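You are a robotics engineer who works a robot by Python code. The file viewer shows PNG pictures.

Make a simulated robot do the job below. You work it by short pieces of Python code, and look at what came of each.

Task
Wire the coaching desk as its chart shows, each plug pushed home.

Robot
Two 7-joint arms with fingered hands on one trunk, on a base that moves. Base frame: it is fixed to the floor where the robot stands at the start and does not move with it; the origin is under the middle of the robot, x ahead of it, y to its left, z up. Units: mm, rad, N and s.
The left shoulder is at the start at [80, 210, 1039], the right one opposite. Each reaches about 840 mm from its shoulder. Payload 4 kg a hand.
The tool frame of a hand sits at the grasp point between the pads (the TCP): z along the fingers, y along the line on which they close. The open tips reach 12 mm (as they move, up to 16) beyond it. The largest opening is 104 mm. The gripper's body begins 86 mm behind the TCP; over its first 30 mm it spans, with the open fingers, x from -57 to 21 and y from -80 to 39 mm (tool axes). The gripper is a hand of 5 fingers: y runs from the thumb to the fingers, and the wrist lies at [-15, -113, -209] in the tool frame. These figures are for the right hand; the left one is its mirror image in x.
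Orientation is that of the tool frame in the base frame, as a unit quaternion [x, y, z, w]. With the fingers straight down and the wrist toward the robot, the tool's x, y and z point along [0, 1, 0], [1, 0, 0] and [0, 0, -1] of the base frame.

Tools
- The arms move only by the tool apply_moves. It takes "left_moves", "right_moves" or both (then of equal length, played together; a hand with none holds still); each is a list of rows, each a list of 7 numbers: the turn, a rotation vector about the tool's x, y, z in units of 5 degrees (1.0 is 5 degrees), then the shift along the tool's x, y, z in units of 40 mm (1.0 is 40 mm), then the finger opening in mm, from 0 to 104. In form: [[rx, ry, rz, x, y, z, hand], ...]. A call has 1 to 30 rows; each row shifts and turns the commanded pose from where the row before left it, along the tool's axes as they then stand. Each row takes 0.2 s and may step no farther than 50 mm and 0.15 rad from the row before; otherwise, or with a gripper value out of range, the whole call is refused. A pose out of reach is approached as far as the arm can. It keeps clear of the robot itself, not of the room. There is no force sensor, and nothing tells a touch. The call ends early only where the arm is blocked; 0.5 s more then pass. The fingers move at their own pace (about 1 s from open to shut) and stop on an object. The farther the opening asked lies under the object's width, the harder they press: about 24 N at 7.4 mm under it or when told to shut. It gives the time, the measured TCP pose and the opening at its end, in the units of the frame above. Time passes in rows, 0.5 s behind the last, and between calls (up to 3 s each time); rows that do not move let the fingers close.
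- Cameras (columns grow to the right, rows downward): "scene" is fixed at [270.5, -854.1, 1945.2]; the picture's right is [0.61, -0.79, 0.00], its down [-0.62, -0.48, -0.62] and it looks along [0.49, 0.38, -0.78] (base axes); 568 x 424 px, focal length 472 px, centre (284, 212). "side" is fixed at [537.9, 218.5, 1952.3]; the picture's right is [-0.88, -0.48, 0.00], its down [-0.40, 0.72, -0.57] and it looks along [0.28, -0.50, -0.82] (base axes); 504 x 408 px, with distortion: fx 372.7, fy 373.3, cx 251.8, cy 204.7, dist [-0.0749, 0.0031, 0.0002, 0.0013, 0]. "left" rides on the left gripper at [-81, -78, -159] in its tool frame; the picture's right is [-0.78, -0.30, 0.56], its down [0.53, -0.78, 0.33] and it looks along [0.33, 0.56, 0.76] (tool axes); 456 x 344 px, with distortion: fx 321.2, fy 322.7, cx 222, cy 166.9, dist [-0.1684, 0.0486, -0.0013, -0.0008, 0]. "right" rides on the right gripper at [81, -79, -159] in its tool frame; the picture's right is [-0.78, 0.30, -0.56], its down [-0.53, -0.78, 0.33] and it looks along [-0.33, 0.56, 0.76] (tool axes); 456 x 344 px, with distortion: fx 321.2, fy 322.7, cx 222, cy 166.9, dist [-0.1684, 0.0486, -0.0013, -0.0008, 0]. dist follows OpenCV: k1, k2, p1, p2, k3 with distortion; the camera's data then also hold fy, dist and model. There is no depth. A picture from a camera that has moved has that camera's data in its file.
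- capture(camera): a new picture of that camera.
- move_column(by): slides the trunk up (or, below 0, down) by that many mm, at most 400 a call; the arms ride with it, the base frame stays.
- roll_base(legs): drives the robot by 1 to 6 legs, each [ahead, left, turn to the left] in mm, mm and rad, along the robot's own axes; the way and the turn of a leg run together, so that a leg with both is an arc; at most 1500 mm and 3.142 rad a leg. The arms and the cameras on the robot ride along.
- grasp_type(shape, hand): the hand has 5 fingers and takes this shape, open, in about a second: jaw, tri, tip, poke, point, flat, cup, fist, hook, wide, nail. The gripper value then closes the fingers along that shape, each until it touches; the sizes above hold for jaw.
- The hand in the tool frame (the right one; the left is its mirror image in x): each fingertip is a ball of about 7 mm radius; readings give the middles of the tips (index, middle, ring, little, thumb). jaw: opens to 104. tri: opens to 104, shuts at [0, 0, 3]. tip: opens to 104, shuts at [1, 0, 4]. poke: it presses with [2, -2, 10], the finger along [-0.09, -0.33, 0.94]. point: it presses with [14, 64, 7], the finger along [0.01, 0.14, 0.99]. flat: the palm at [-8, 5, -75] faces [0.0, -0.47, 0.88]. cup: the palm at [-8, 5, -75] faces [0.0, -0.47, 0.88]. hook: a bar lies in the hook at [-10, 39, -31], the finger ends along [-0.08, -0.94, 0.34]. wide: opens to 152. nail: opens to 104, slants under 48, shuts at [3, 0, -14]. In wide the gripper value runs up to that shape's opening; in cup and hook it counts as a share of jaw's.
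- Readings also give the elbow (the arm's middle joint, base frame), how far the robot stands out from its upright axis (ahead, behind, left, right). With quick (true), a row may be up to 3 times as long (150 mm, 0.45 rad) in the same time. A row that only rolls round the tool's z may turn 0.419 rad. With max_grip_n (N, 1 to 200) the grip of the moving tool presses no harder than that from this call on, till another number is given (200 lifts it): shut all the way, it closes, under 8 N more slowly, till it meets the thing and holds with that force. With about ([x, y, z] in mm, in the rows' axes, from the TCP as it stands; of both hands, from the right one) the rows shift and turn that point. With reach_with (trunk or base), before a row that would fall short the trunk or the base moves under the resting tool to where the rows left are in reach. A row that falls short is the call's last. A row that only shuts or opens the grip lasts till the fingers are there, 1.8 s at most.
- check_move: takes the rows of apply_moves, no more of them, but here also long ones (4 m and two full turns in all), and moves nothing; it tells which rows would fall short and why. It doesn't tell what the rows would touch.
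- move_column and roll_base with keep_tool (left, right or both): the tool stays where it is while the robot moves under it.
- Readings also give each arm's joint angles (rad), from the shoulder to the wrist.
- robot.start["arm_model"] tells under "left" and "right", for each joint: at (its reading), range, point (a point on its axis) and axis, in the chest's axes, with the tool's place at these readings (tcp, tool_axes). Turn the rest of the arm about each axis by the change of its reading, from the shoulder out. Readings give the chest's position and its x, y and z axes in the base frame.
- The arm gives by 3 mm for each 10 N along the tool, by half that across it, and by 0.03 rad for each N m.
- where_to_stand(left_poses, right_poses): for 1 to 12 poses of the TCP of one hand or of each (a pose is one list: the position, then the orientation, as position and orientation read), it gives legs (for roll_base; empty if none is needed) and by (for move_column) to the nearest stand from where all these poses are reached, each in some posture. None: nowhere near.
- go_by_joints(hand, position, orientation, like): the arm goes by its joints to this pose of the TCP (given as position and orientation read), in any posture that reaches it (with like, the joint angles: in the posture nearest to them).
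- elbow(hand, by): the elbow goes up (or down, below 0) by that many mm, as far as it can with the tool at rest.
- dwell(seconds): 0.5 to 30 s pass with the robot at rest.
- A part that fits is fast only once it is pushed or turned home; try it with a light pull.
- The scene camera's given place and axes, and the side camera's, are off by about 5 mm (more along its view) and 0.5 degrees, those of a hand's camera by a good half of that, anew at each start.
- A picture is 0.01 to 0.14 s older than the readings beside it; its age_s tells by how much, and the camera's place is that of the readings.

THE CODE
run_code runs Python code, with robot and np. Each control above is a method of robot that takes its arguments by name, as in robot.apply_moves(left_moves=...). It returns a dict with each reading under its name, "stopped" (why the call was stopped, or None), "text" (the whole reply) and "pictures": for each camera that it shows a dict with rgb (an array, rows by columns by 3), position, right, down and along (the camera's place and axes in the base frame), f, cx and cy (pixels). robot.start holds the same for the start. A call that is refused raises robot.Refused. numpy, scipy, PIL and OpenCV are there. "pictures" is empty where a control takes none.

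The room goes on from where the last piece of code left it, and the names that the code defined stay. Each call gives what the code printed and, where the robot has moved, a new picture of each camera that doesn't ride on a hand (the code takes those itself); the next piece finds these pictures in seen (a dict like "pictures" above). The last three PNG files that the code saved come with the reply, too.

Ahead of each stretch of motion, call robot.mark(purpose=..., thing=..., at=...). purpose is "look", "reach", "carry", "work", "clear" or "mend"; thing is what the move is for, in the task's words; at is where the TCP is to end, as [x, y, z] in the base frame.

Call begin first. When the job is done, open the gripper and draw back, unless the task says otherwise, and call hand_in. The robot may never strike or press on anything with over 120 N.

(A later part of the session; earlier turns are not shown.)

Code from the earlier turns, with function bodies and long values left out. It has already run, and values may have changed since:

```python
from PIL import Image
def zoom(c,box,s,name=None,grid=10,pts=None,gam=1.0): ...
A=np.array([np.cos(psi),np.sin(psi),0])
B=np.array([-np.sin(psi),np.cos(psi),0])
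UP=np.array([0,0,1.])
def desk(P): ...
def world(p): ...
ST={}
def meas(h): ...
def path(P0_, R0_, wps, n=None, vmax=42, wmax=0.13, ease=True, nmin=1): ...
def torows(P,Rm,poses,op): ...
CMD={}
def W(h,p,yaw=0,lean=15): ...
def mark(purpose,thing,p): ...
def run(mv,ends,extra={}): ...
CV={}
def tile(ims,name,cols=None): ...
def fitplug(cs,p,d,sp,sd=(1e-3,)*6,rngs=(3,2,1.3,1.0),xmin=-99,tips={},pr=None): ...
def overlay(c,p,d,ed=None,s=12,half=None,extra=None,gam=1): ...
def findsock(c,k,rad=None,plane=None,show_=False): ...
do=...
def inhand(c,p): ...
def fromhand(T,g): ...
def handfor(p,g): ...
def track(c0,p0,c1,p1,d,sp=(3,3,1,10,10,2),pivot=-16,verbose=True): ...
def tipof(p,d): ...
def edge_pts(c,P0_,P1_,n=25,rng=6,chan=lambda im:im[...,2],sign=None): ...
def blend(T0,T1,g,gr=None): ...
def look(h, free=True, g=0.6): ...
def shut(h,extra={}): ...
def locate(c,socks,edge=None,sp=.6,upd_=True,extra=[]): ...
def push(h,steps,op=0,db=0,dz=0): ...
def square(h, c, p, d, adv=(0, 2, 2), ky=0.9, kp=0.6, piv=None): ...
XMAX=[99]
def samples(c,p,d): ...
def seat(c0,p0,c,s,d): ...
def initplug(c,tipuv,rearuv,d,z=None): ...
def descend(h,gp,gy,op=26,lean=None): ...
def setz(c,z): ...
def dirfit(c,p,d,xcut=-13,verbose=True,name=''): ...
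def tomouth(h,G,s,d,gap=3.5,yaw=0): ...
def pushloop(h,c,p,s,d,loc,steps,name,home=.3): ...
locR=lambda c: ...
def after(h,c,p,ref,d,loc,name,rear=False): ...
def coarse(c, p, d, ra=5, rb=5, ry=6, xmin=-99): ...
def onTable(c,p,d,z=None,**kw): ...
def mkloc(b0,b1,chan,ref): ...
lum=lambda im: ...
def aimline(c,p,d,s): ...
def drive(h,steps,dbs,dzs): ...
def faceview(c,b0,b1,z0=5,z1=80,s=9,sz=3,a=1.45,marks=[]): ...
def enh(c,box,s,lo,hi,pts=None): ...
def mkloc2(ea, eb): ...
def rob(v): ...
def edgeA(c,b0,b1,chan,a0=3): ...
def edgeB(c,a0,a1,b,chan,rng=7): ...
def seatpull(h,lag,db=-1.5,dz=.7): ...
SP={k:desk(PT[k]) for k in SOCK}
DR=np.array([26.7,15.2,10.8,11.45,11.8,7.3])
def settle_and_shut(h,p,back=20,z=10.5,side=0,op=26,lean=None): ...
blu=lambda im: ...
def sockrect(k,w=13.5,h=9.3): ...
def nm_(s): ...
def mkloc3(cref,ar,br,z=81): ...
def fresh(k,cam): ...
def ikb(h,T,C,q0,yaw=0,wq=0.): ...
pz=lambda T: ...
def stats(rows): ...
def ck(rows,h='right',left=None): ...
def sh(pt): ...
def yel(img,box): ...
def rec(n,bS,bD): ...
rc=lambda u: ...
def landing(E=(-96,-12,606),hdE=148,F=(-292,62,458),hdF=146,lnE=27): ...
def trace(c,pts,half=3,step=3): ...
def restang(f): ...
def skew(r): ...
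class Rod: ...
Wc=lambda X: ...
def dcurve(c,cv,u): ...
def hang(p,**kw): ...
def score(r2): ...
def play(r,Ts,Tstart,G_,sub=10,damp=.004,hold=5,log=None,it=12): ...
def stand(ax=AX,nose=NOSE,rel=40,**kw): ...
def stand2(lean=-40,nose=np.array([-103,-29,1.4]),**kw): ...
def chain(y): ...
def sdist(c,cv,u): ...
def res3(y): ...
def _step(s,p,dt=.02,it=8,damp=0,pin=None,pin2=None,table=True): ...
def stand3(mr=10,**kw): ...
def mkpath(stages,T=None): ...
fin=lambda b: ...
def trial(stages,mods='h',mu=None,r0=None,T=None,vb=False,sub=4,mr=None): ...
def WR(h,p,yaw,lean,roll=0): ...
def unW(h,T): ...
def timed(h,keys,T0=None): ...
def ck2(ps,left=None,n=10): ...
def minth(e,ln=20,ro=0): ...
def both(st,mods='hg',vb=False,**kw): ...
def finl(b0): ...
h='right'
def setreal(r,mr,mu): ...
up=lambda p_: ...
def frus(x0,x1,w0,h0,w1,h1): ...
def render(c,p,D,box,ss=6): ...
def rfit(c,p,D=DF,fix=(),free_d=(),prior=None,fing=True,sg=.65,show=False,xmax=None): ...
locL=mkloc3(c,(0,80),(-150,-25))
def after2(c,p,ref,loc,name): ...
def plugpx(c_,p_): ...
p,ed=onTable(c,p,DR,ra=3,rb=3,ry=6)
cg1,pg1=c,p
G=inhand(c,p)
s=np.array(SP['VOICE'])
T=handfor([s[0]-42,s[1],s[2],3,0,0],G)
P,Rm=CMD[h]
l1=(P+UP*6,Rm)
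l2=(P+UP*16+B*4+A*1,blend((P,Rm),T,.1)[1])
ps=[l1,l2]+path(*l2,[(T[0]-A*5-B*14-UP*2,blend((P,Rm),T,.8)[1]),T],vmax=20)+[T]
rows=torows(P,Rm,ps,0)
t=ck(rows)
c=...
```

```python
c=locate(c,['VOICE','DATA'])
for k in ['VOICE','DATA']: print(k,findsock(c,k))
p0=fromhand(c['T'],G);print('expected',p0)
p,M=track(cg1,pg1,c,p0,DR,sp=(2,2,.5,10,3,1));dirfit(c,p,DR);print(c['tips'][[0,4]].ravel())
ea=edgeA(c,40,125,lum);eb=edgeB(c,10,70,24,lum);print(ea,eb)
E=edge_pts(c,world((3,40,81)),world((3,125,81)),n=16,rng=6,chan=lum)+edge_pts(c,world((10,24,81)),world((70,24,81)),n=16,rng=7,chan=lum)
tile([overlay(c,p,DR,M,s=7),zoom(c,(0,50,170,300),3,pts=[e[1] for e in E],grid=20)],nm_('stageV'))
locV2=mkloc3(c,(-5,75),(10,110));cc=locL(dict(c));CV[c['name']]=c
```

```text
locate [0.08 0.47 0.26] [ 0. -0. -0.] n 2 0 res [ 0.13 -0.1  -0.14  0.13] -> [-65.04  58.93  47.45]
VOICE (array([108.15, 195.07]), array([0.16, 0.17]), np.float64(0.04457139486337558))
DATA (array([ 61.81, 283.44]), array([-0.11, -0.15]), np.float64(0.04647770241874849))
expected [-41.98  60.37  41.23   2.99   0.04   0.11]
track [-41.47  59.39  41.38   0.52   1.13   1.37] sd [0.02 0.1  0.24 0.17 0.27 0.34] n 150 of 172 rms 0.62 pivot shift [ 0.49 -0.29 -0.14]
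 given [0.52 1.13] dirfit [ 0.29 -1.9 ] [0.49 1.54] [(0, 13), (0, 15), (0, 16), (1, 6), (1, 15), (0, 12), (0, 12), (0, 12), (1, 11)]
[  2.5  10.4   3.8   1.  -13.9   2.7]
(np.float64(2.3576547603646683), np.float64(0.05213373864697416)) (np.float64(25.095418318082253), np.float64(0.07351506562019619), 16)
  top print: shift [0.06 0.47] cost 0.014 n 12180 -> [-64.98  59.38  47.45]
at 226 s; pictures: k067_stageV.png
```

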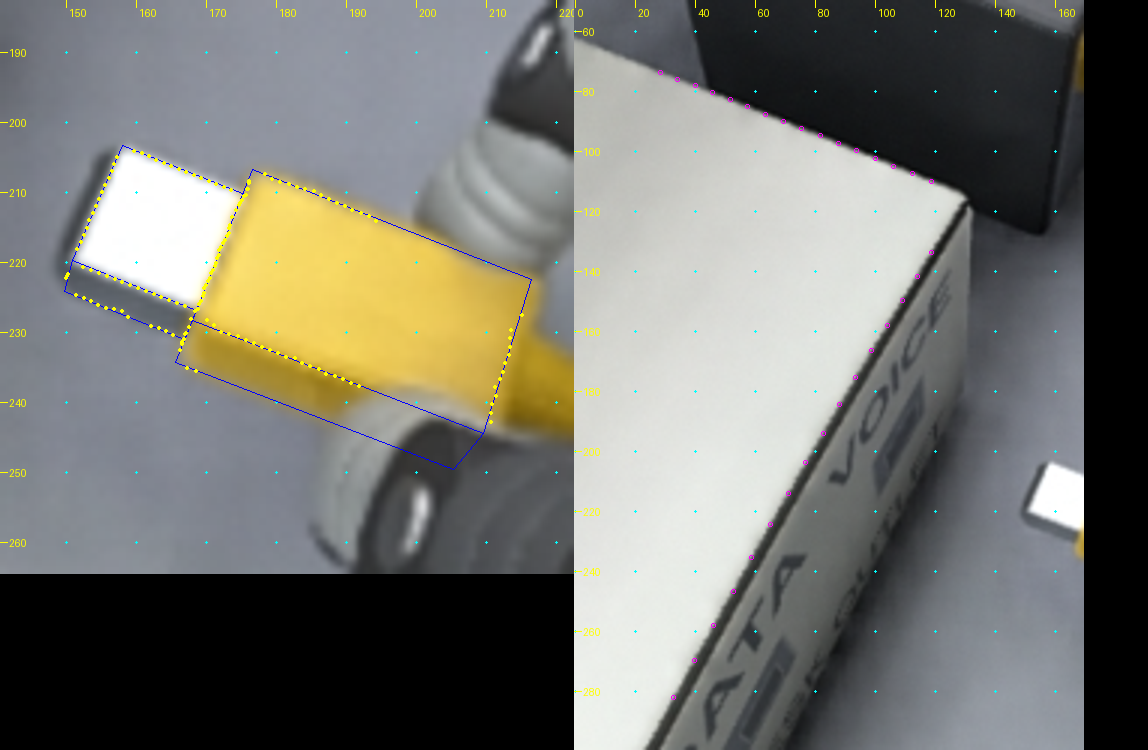

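```python
locV=mkloc2((40,125,lum,ea[0]),(10,70,24,lum,eb[0]))
pm=np.array(p);pm[4]=.5;pm[2]=41.3;pm[5]=.8
cg2,pg2=c,p;G=inhand(c,pm)
tgt,ps=tomouth(h,G,s,DR,gap=5.5)
rows=torows(*CMD[h],ps,0);t=ck(rows);print(t)
run({'right_moves':rows},{h:tgt})
c=look(h);c=locV(c);p0=fromhand(c['T'],inhand(cg2,pg2));print('expected',p0)
p,M=track(cg2,pg2,c,p0,DR,sp=(2,2,.3,10,3,1));print('tip',tipof(p,DR),'socket',s)
overlay(c,p,DR,M,s=8).save(nm_('mouth'))
```

```text
every row is in reach
R73 read [-39.92  59.81  47.63] minus aim [-0.07  0.7  -0.04] [-0.19  0.1  -0.08] open 12.0
  edges: shift 0.28 -0.31 sd 0.05 0.06 -> [-39.61  59.23  47.64]
expected [-16.09  59.36  41.35  -0.03   0.58   0.48]
track [-16.09  59.02  40.99   0.25   0.28  -1.25] sd [0.02 0.08 0.19 0.15 0.26 0.27] n 161 of 168 rms 0.56 pivot shift [-0.   -0.42 -0.28]
tip [-4.64 59.07 41.05] socket [ 0.63 59.28 41.31]
at 227 s; pictures: scene, side, k068_mouth.png
```

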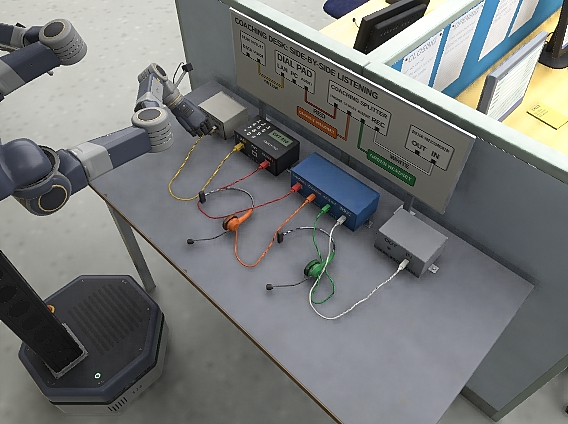

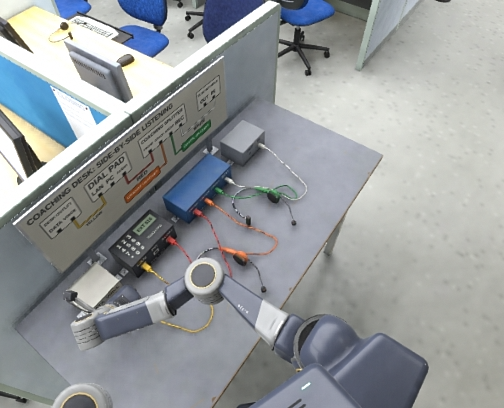

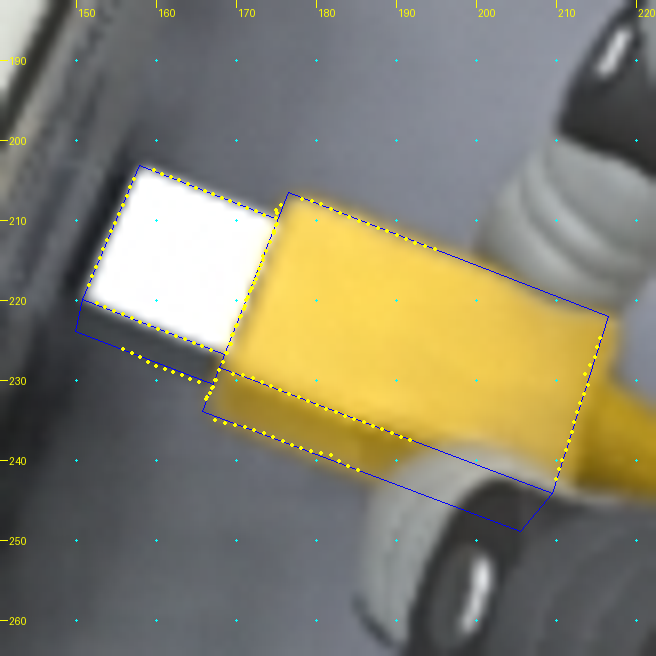

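```python
G=inhand(c,p);cg3,pg3=c,p
mark('work','yellow plug into outlet VOICE',desk(CMD[h][0])+[23,0,0])
drive(h,[3,3.5,3.5],[.1,.2,.3],[0,0,0])
c=look(h,False);c=locV(c);p0=fromhand(c['T'],G);print('expected',p0)
XMAX[0]=6
try: p,M=track(cg3,pg3,c,p0,DR,sp=(3,2,.5,10,3,1))
finally: XMAX[0]=99
print(c['tips'][[0,4]].ravel())
overlay(c,p,DR,M,s=8).save(nm_('vo_in1'))
```

```text
R74 read [-31.19  58.9   47.68] minus aim [-1.3  -0.94  0.04] [-0.14  0.15  0.08] open 11.9
  edges: shift -0.0 0.03 sd 0.06 0.03 -> [-31.2   58.93  47.68]
expected [-7.7  58.74 40.96  0.34  0.13 -1.38]
track [-8.55 58.43 39.55 -0.81 -5.09 -1.05] sd [0.09 0.13 0.3  0.42 0.94 0.29] n 98 of 111 rms 0.6 pivot shift [-0.79  0.    0.04]
[  2.5  10.4   3.8   1.  -13.9   2.7]
at 228 s; pictures: scene, side, k069_vo_in1.png
```

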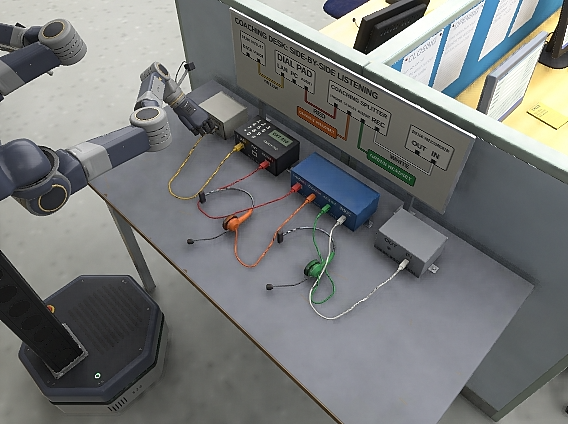

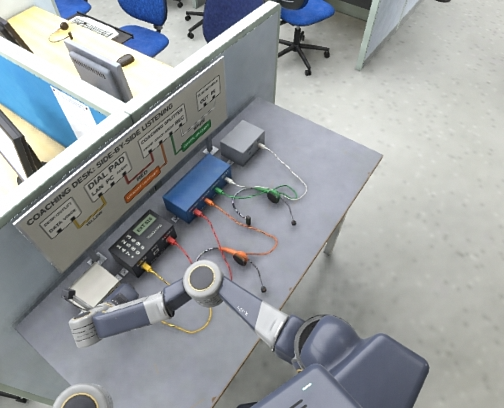

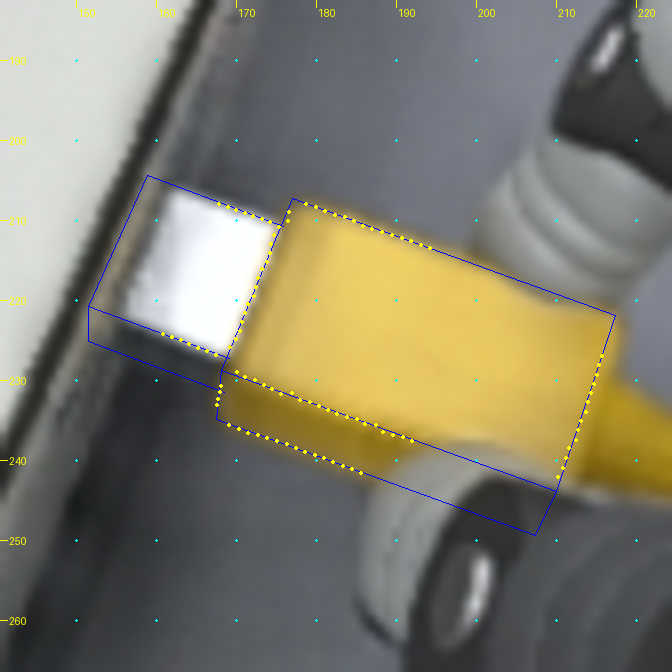

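```python
drive(h,[3,3,3.5,3.5,3],[.5,1.1,1.7,2.2,2.5],[-.8,-1.2,-1.4,-1.5,-1.5])
def after3(c,p,ref,loc,name):
    c2=loc(look(h,False));best=None
    for da in (0,-2.5,-5):
        XMAX[0]=-7
        try:
            q,M=track(*ref,c2,np.array(p)+[da,0,0,0,0,0],DR,sp=(3,3,.1,10,.5,.5),verbose=False);sc=sum(abs(m[1][1])>.9 and m[0][0]<-20 for m in M)+.1*len(M)
            if best is None or sc>best[0]: best=(sc,q,M)
        except Exception as e: pass
        finally: XMAX[0]=99
    _,q,M=best;print('   plug',q,'lag',round((CMD[h][0]-c2['T'][0])@A,1),'in hand',inhand(c2,q)[0],c2['tips'][[0,4]].ravel());overlay(c2,q,DR,M,s=8).save(name);return c2,q
c,p=after3(c,[.8,s[1],41.3,0,0,0],(cg3,pg3),locV,nm_('vo_in2'))
```

```text
R75 read [-20.49  59.28  46.76] minus aim [-6.6  -3.06  0.61] [-0.25  0.57 -0.23] open 10.4
  edges: shift 0.08 0.43 sd 0.04 0.05 -> [-20.41  59.71  46.76]
   plug [ 0.42 59.79 41.29  2.02  0.01  0.65] lag 6.5 in hand [17.91 -0.74 11.94] [  0.4  12.    3.6  -1.2 -12.6   2.5]
at 230 s; pictures: scene, side, k070_vo_in2.png
```

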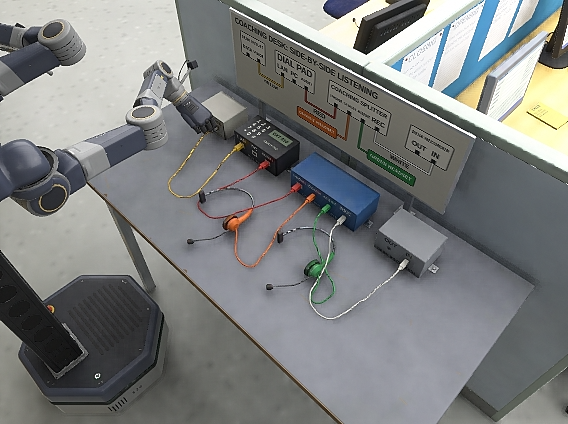

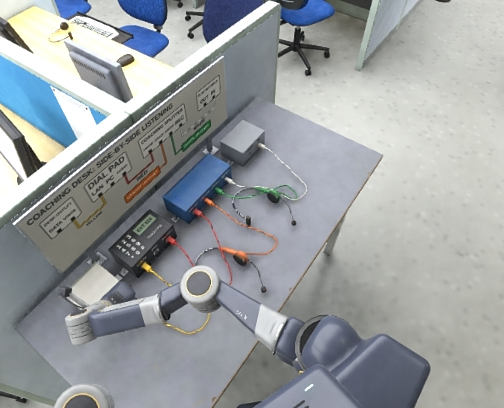

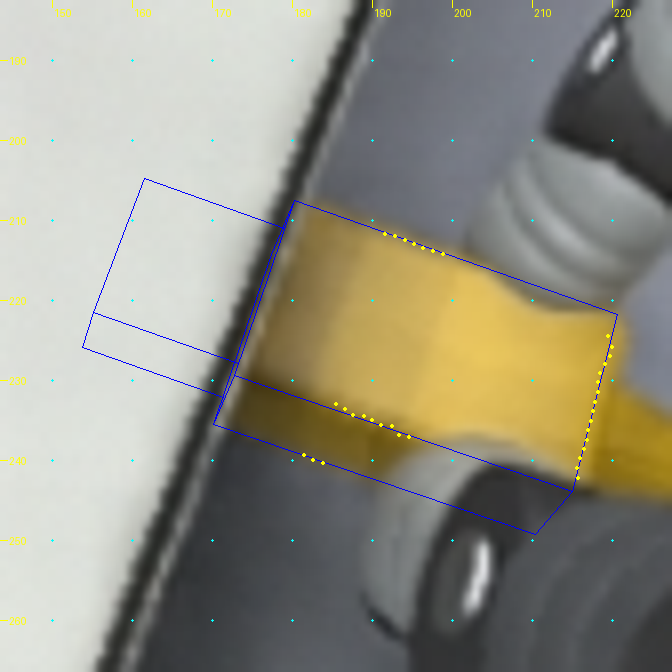

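```python
seatpull(h,6.5,db=-2.3,dz=1.0)
c,p=after3(c,[.6,s[1],41.3,0,0,0],(cg3,pg3),locV,nm_('vo_in3'))
```

```text
R76 read [-21.93  59.01  46.54] minus aim [ 1.46 -1.03 -0.6 ] [-0.12  0.05  0.02] open 9.8
  edges: shift 0.23 0.16 sd 0.05 0.05 -> [-21.7   59.16  46.54]
   plug [ 0.49 59.32 41.29  1.03  0.06  0.58] lag -1.7 in hand [19.15 -0.75 12.35] [  0.4  12.    3.6   0.1 -12.4   2.5]
at 231 s; pictures: scene, side, k071_vo_in3.png
```

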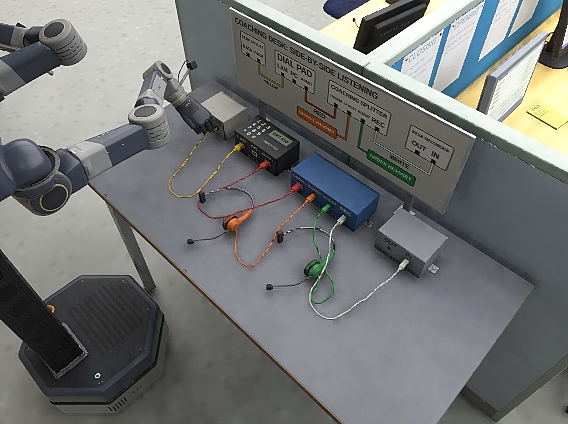

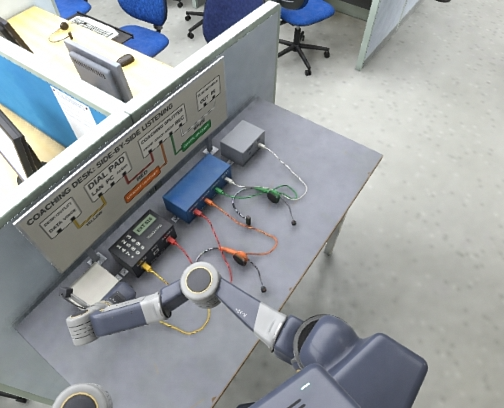

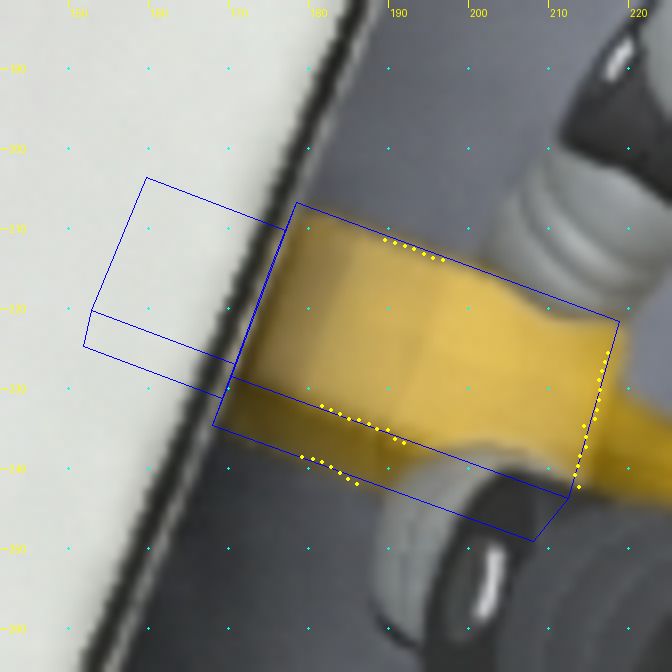

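```python
P,Rm=CMD[h];P=P+A*1.3
l=[(P,Rm),(P+UP*8-A*1,Rm),(P+UP*24-A*6,Rm)]
ps=l+path(*l[-1],[W(h,(-70,62,115),8,20),W(h,(-150,70,165),25,22)],vmax=38)
rows=torows(*CMD[h],ps,[31,31,31]+[45]*(len(ps)-3));t=ck(rows);print(stats(rows),t)
if t.startswith('every'):
    mark('clear','yellow plug in VOICE',(-150,70,165))
    run({'right_moves':rows},{h:ps[-1]})
    c=look(h);cF=c
    Image.fromarray(c['rgb']).resize((1368,1032),Image.BICUBIC).save(nm_('final_right'))
    cS=fresh('S','scene');cD=fresh('D','side')
    zoom(cS,(150,90,460,335),4,nm_('final_scene'),grid=0)
    zoom(cD,(60,110,330,350),4,nm_('final_side'),grid=0)
```

```text
(10, array([ 1.,  8., 17., 10., 22., 30., 30., 30., 22., 10.]), array([0.  , 0.  , 0.  , 0.03, 0.06, 0.08, 0.1 , 0.09, 0.07, 0.03])) every row is in reach
R77 read [-149.79   69.62  165.66] minus aim [ 0.21 -0.38  0.66] [ 0.05 -0.08 -0.12] open 45.3
at 234 s; pictures: scene, side, k072_final_right.png, k073_final_scene.png, k074_final_side.png
```

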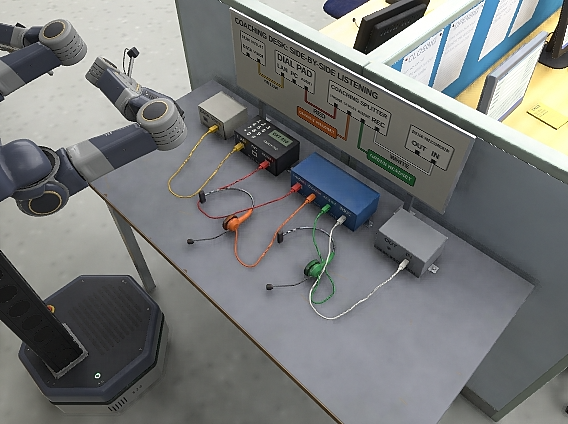

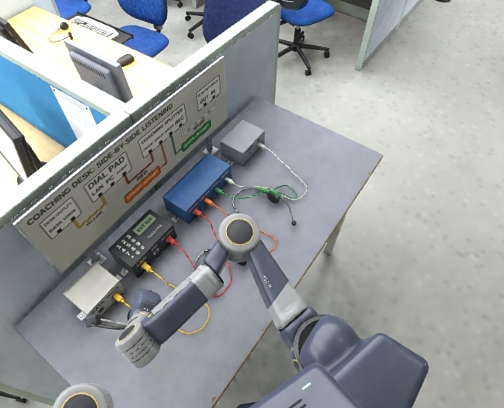

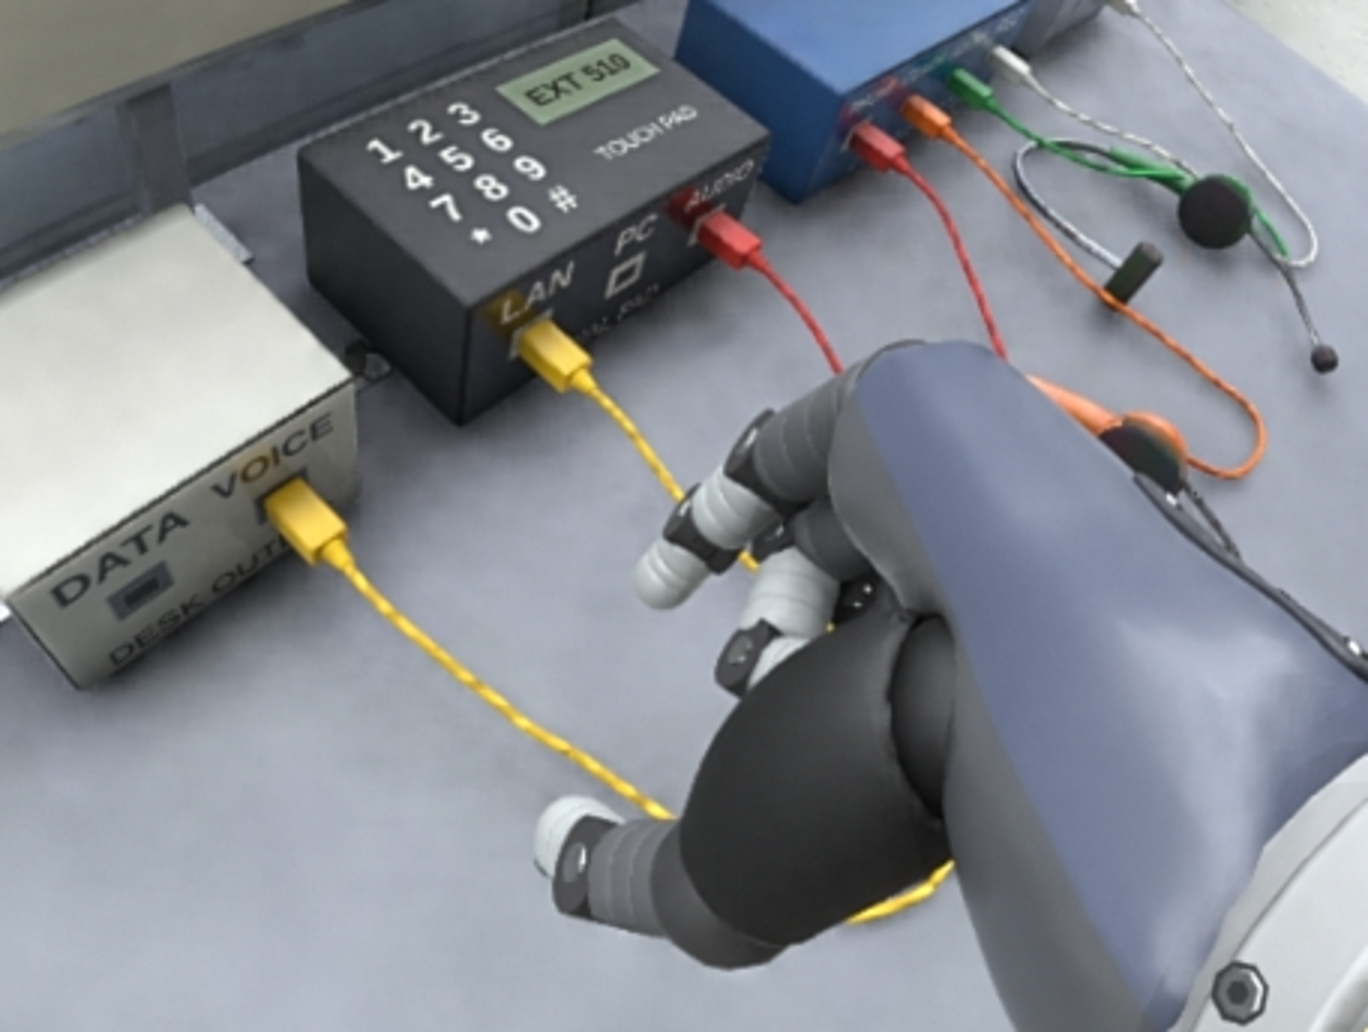

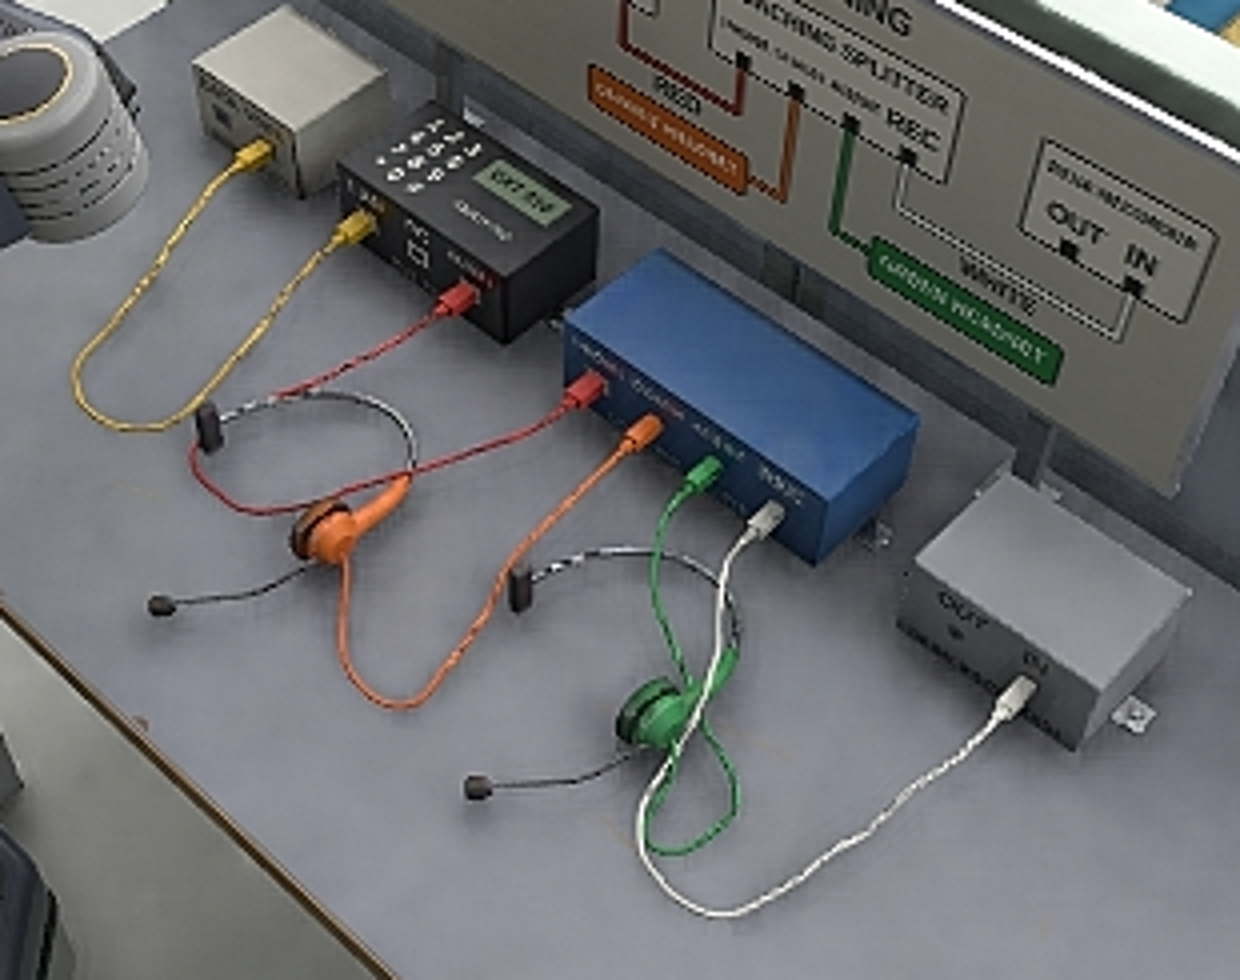

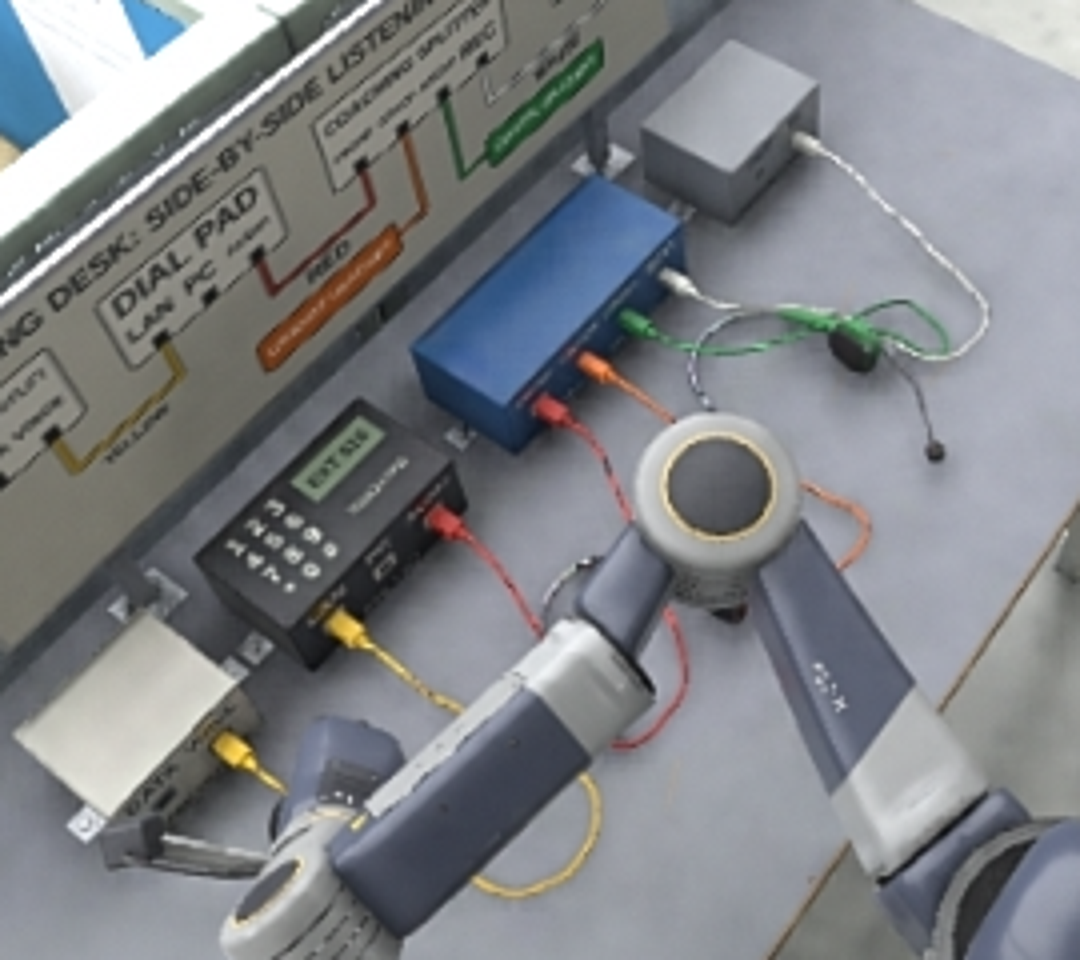

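```python
cF=locate(cF,['DATA','PC'],upd_=False);ims=[]
for k in ['VOICE','LAN','AUDIO','PHONE']:
    q,_,sdv,ed=fitplug([cF],[SP[k][0],SP[k][1],41.3,0,0,0],DR,[3,.5,.2,2,2,2],rngs=(2,1.3,1),xmin=-99);print(k,np.round(q,1));ims.append(overlay(cF,[SP[k][0],SP[k][1],41.3,0,0,0],DR,None,s=8,half=22))
for k in ['COACH','AGENT','REC']:
    ims.append(overlay(cF,[.75,SP[k][1],41.3,0,0,0],do,None,s=8,half=22))
tile(ims,nm_('flush'),cols=4)
s0=robot.start['pictures']['scene']['rgb']
tile([zoom(s0,(170,150,370,330),4,grid=20),zoom(cS,(170,150,370,330),4,grid=20)],nm_('start_vs_now'))
print(ST['left_opening'],ST['right_opening'],desk(meas('left')[0]),desk(meas('right')[0]))
```

```text
locate [0.89 0.37 0.65] [-0.   -0.06  0.02] n 2 0 res [-0.22 -0.06  0.02 -0.16] -> [-148.98   70.15  166.04]
VOICE [ 0.2 59.2 41.3 -0.3 -0.4  2.2]
LAN [ -0.  -63.7  41.3  -0.9  -0.2   0.6]
AUDIO [   0.  -180.    41.3   -0.2   -2.9   -0.8]
PHONE [   0.3 -314.7   41.3    0.3   -1.1   -2.5]
28.8 45.3 [-269.62  544.5   172.95] [-149.12   69.15  165.35]
at 234 s; pictures: k075_flush.png, k076_start_vs_now.png
```

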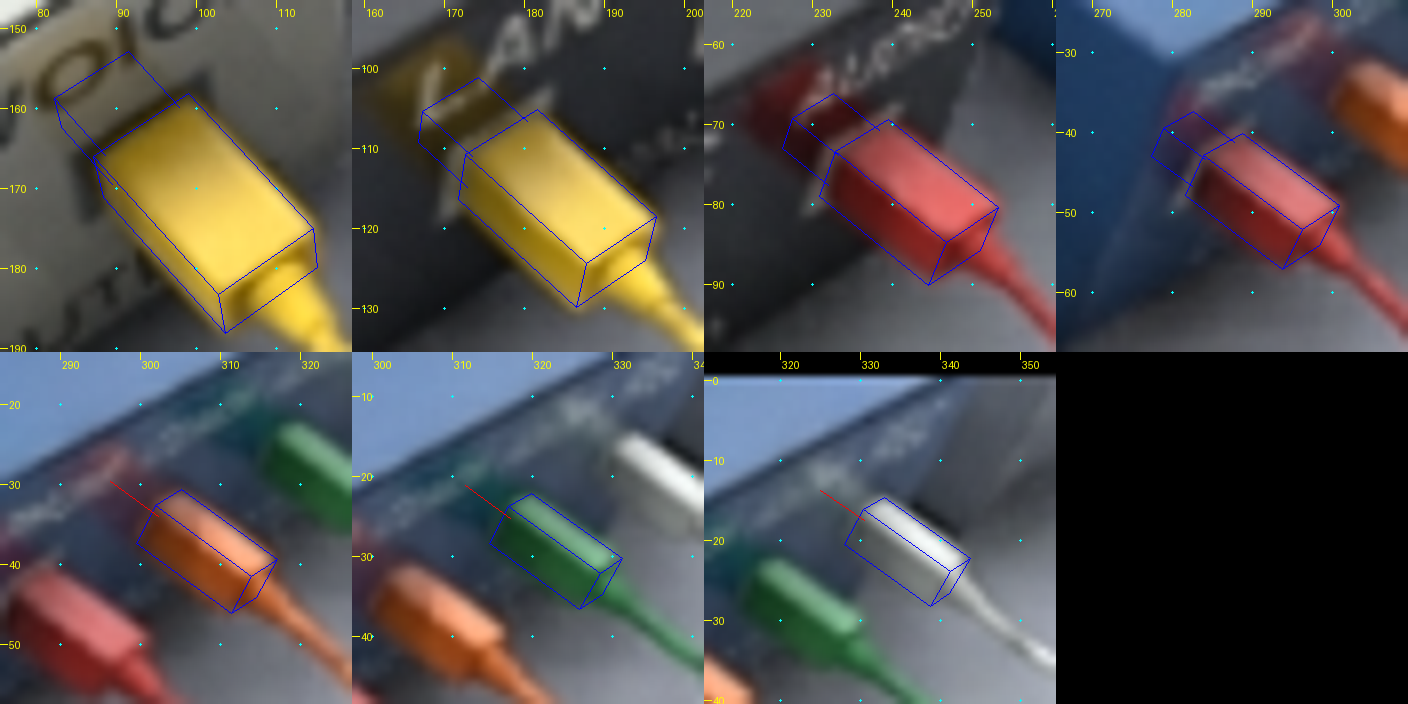

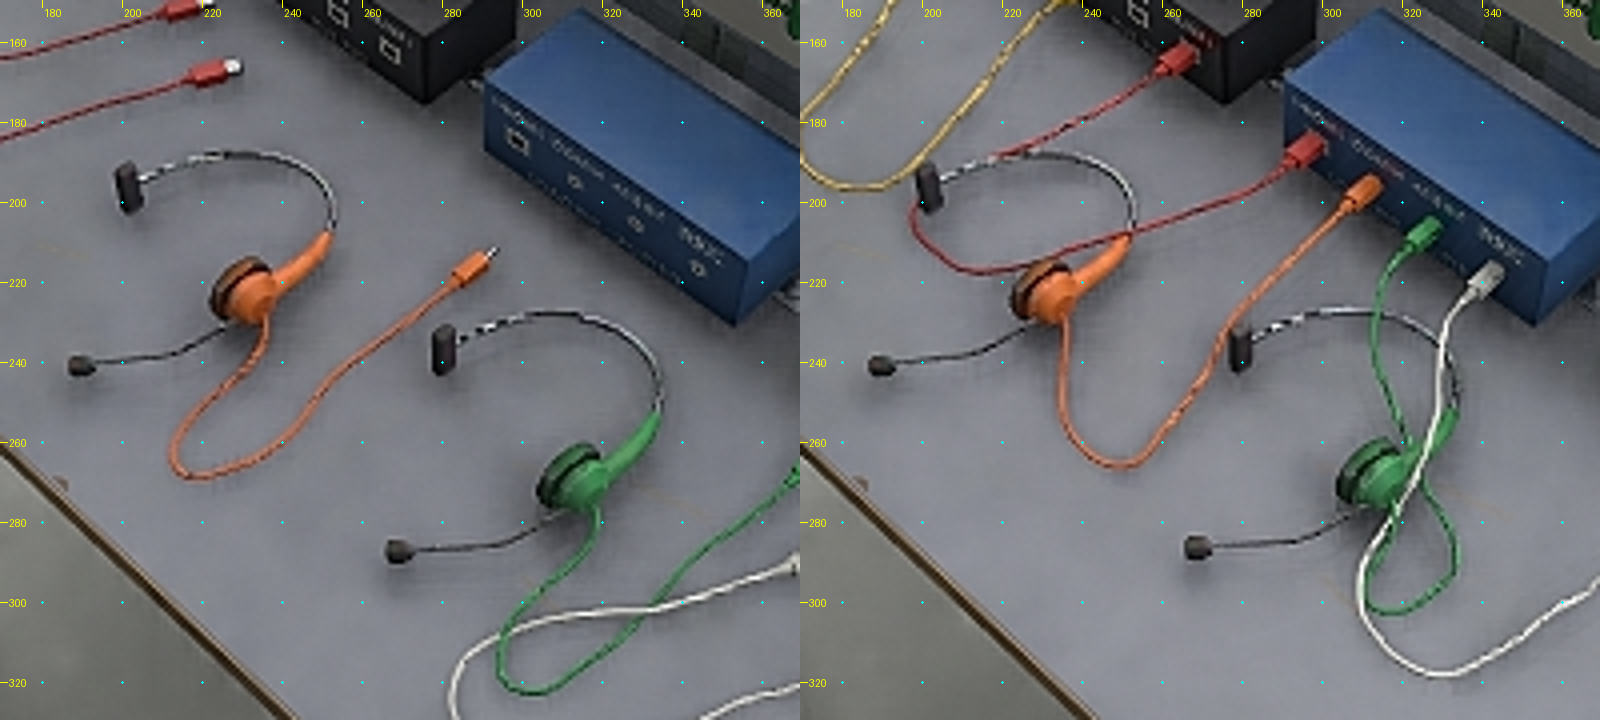

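Request:
hand_in()

```text
Handed in.
```

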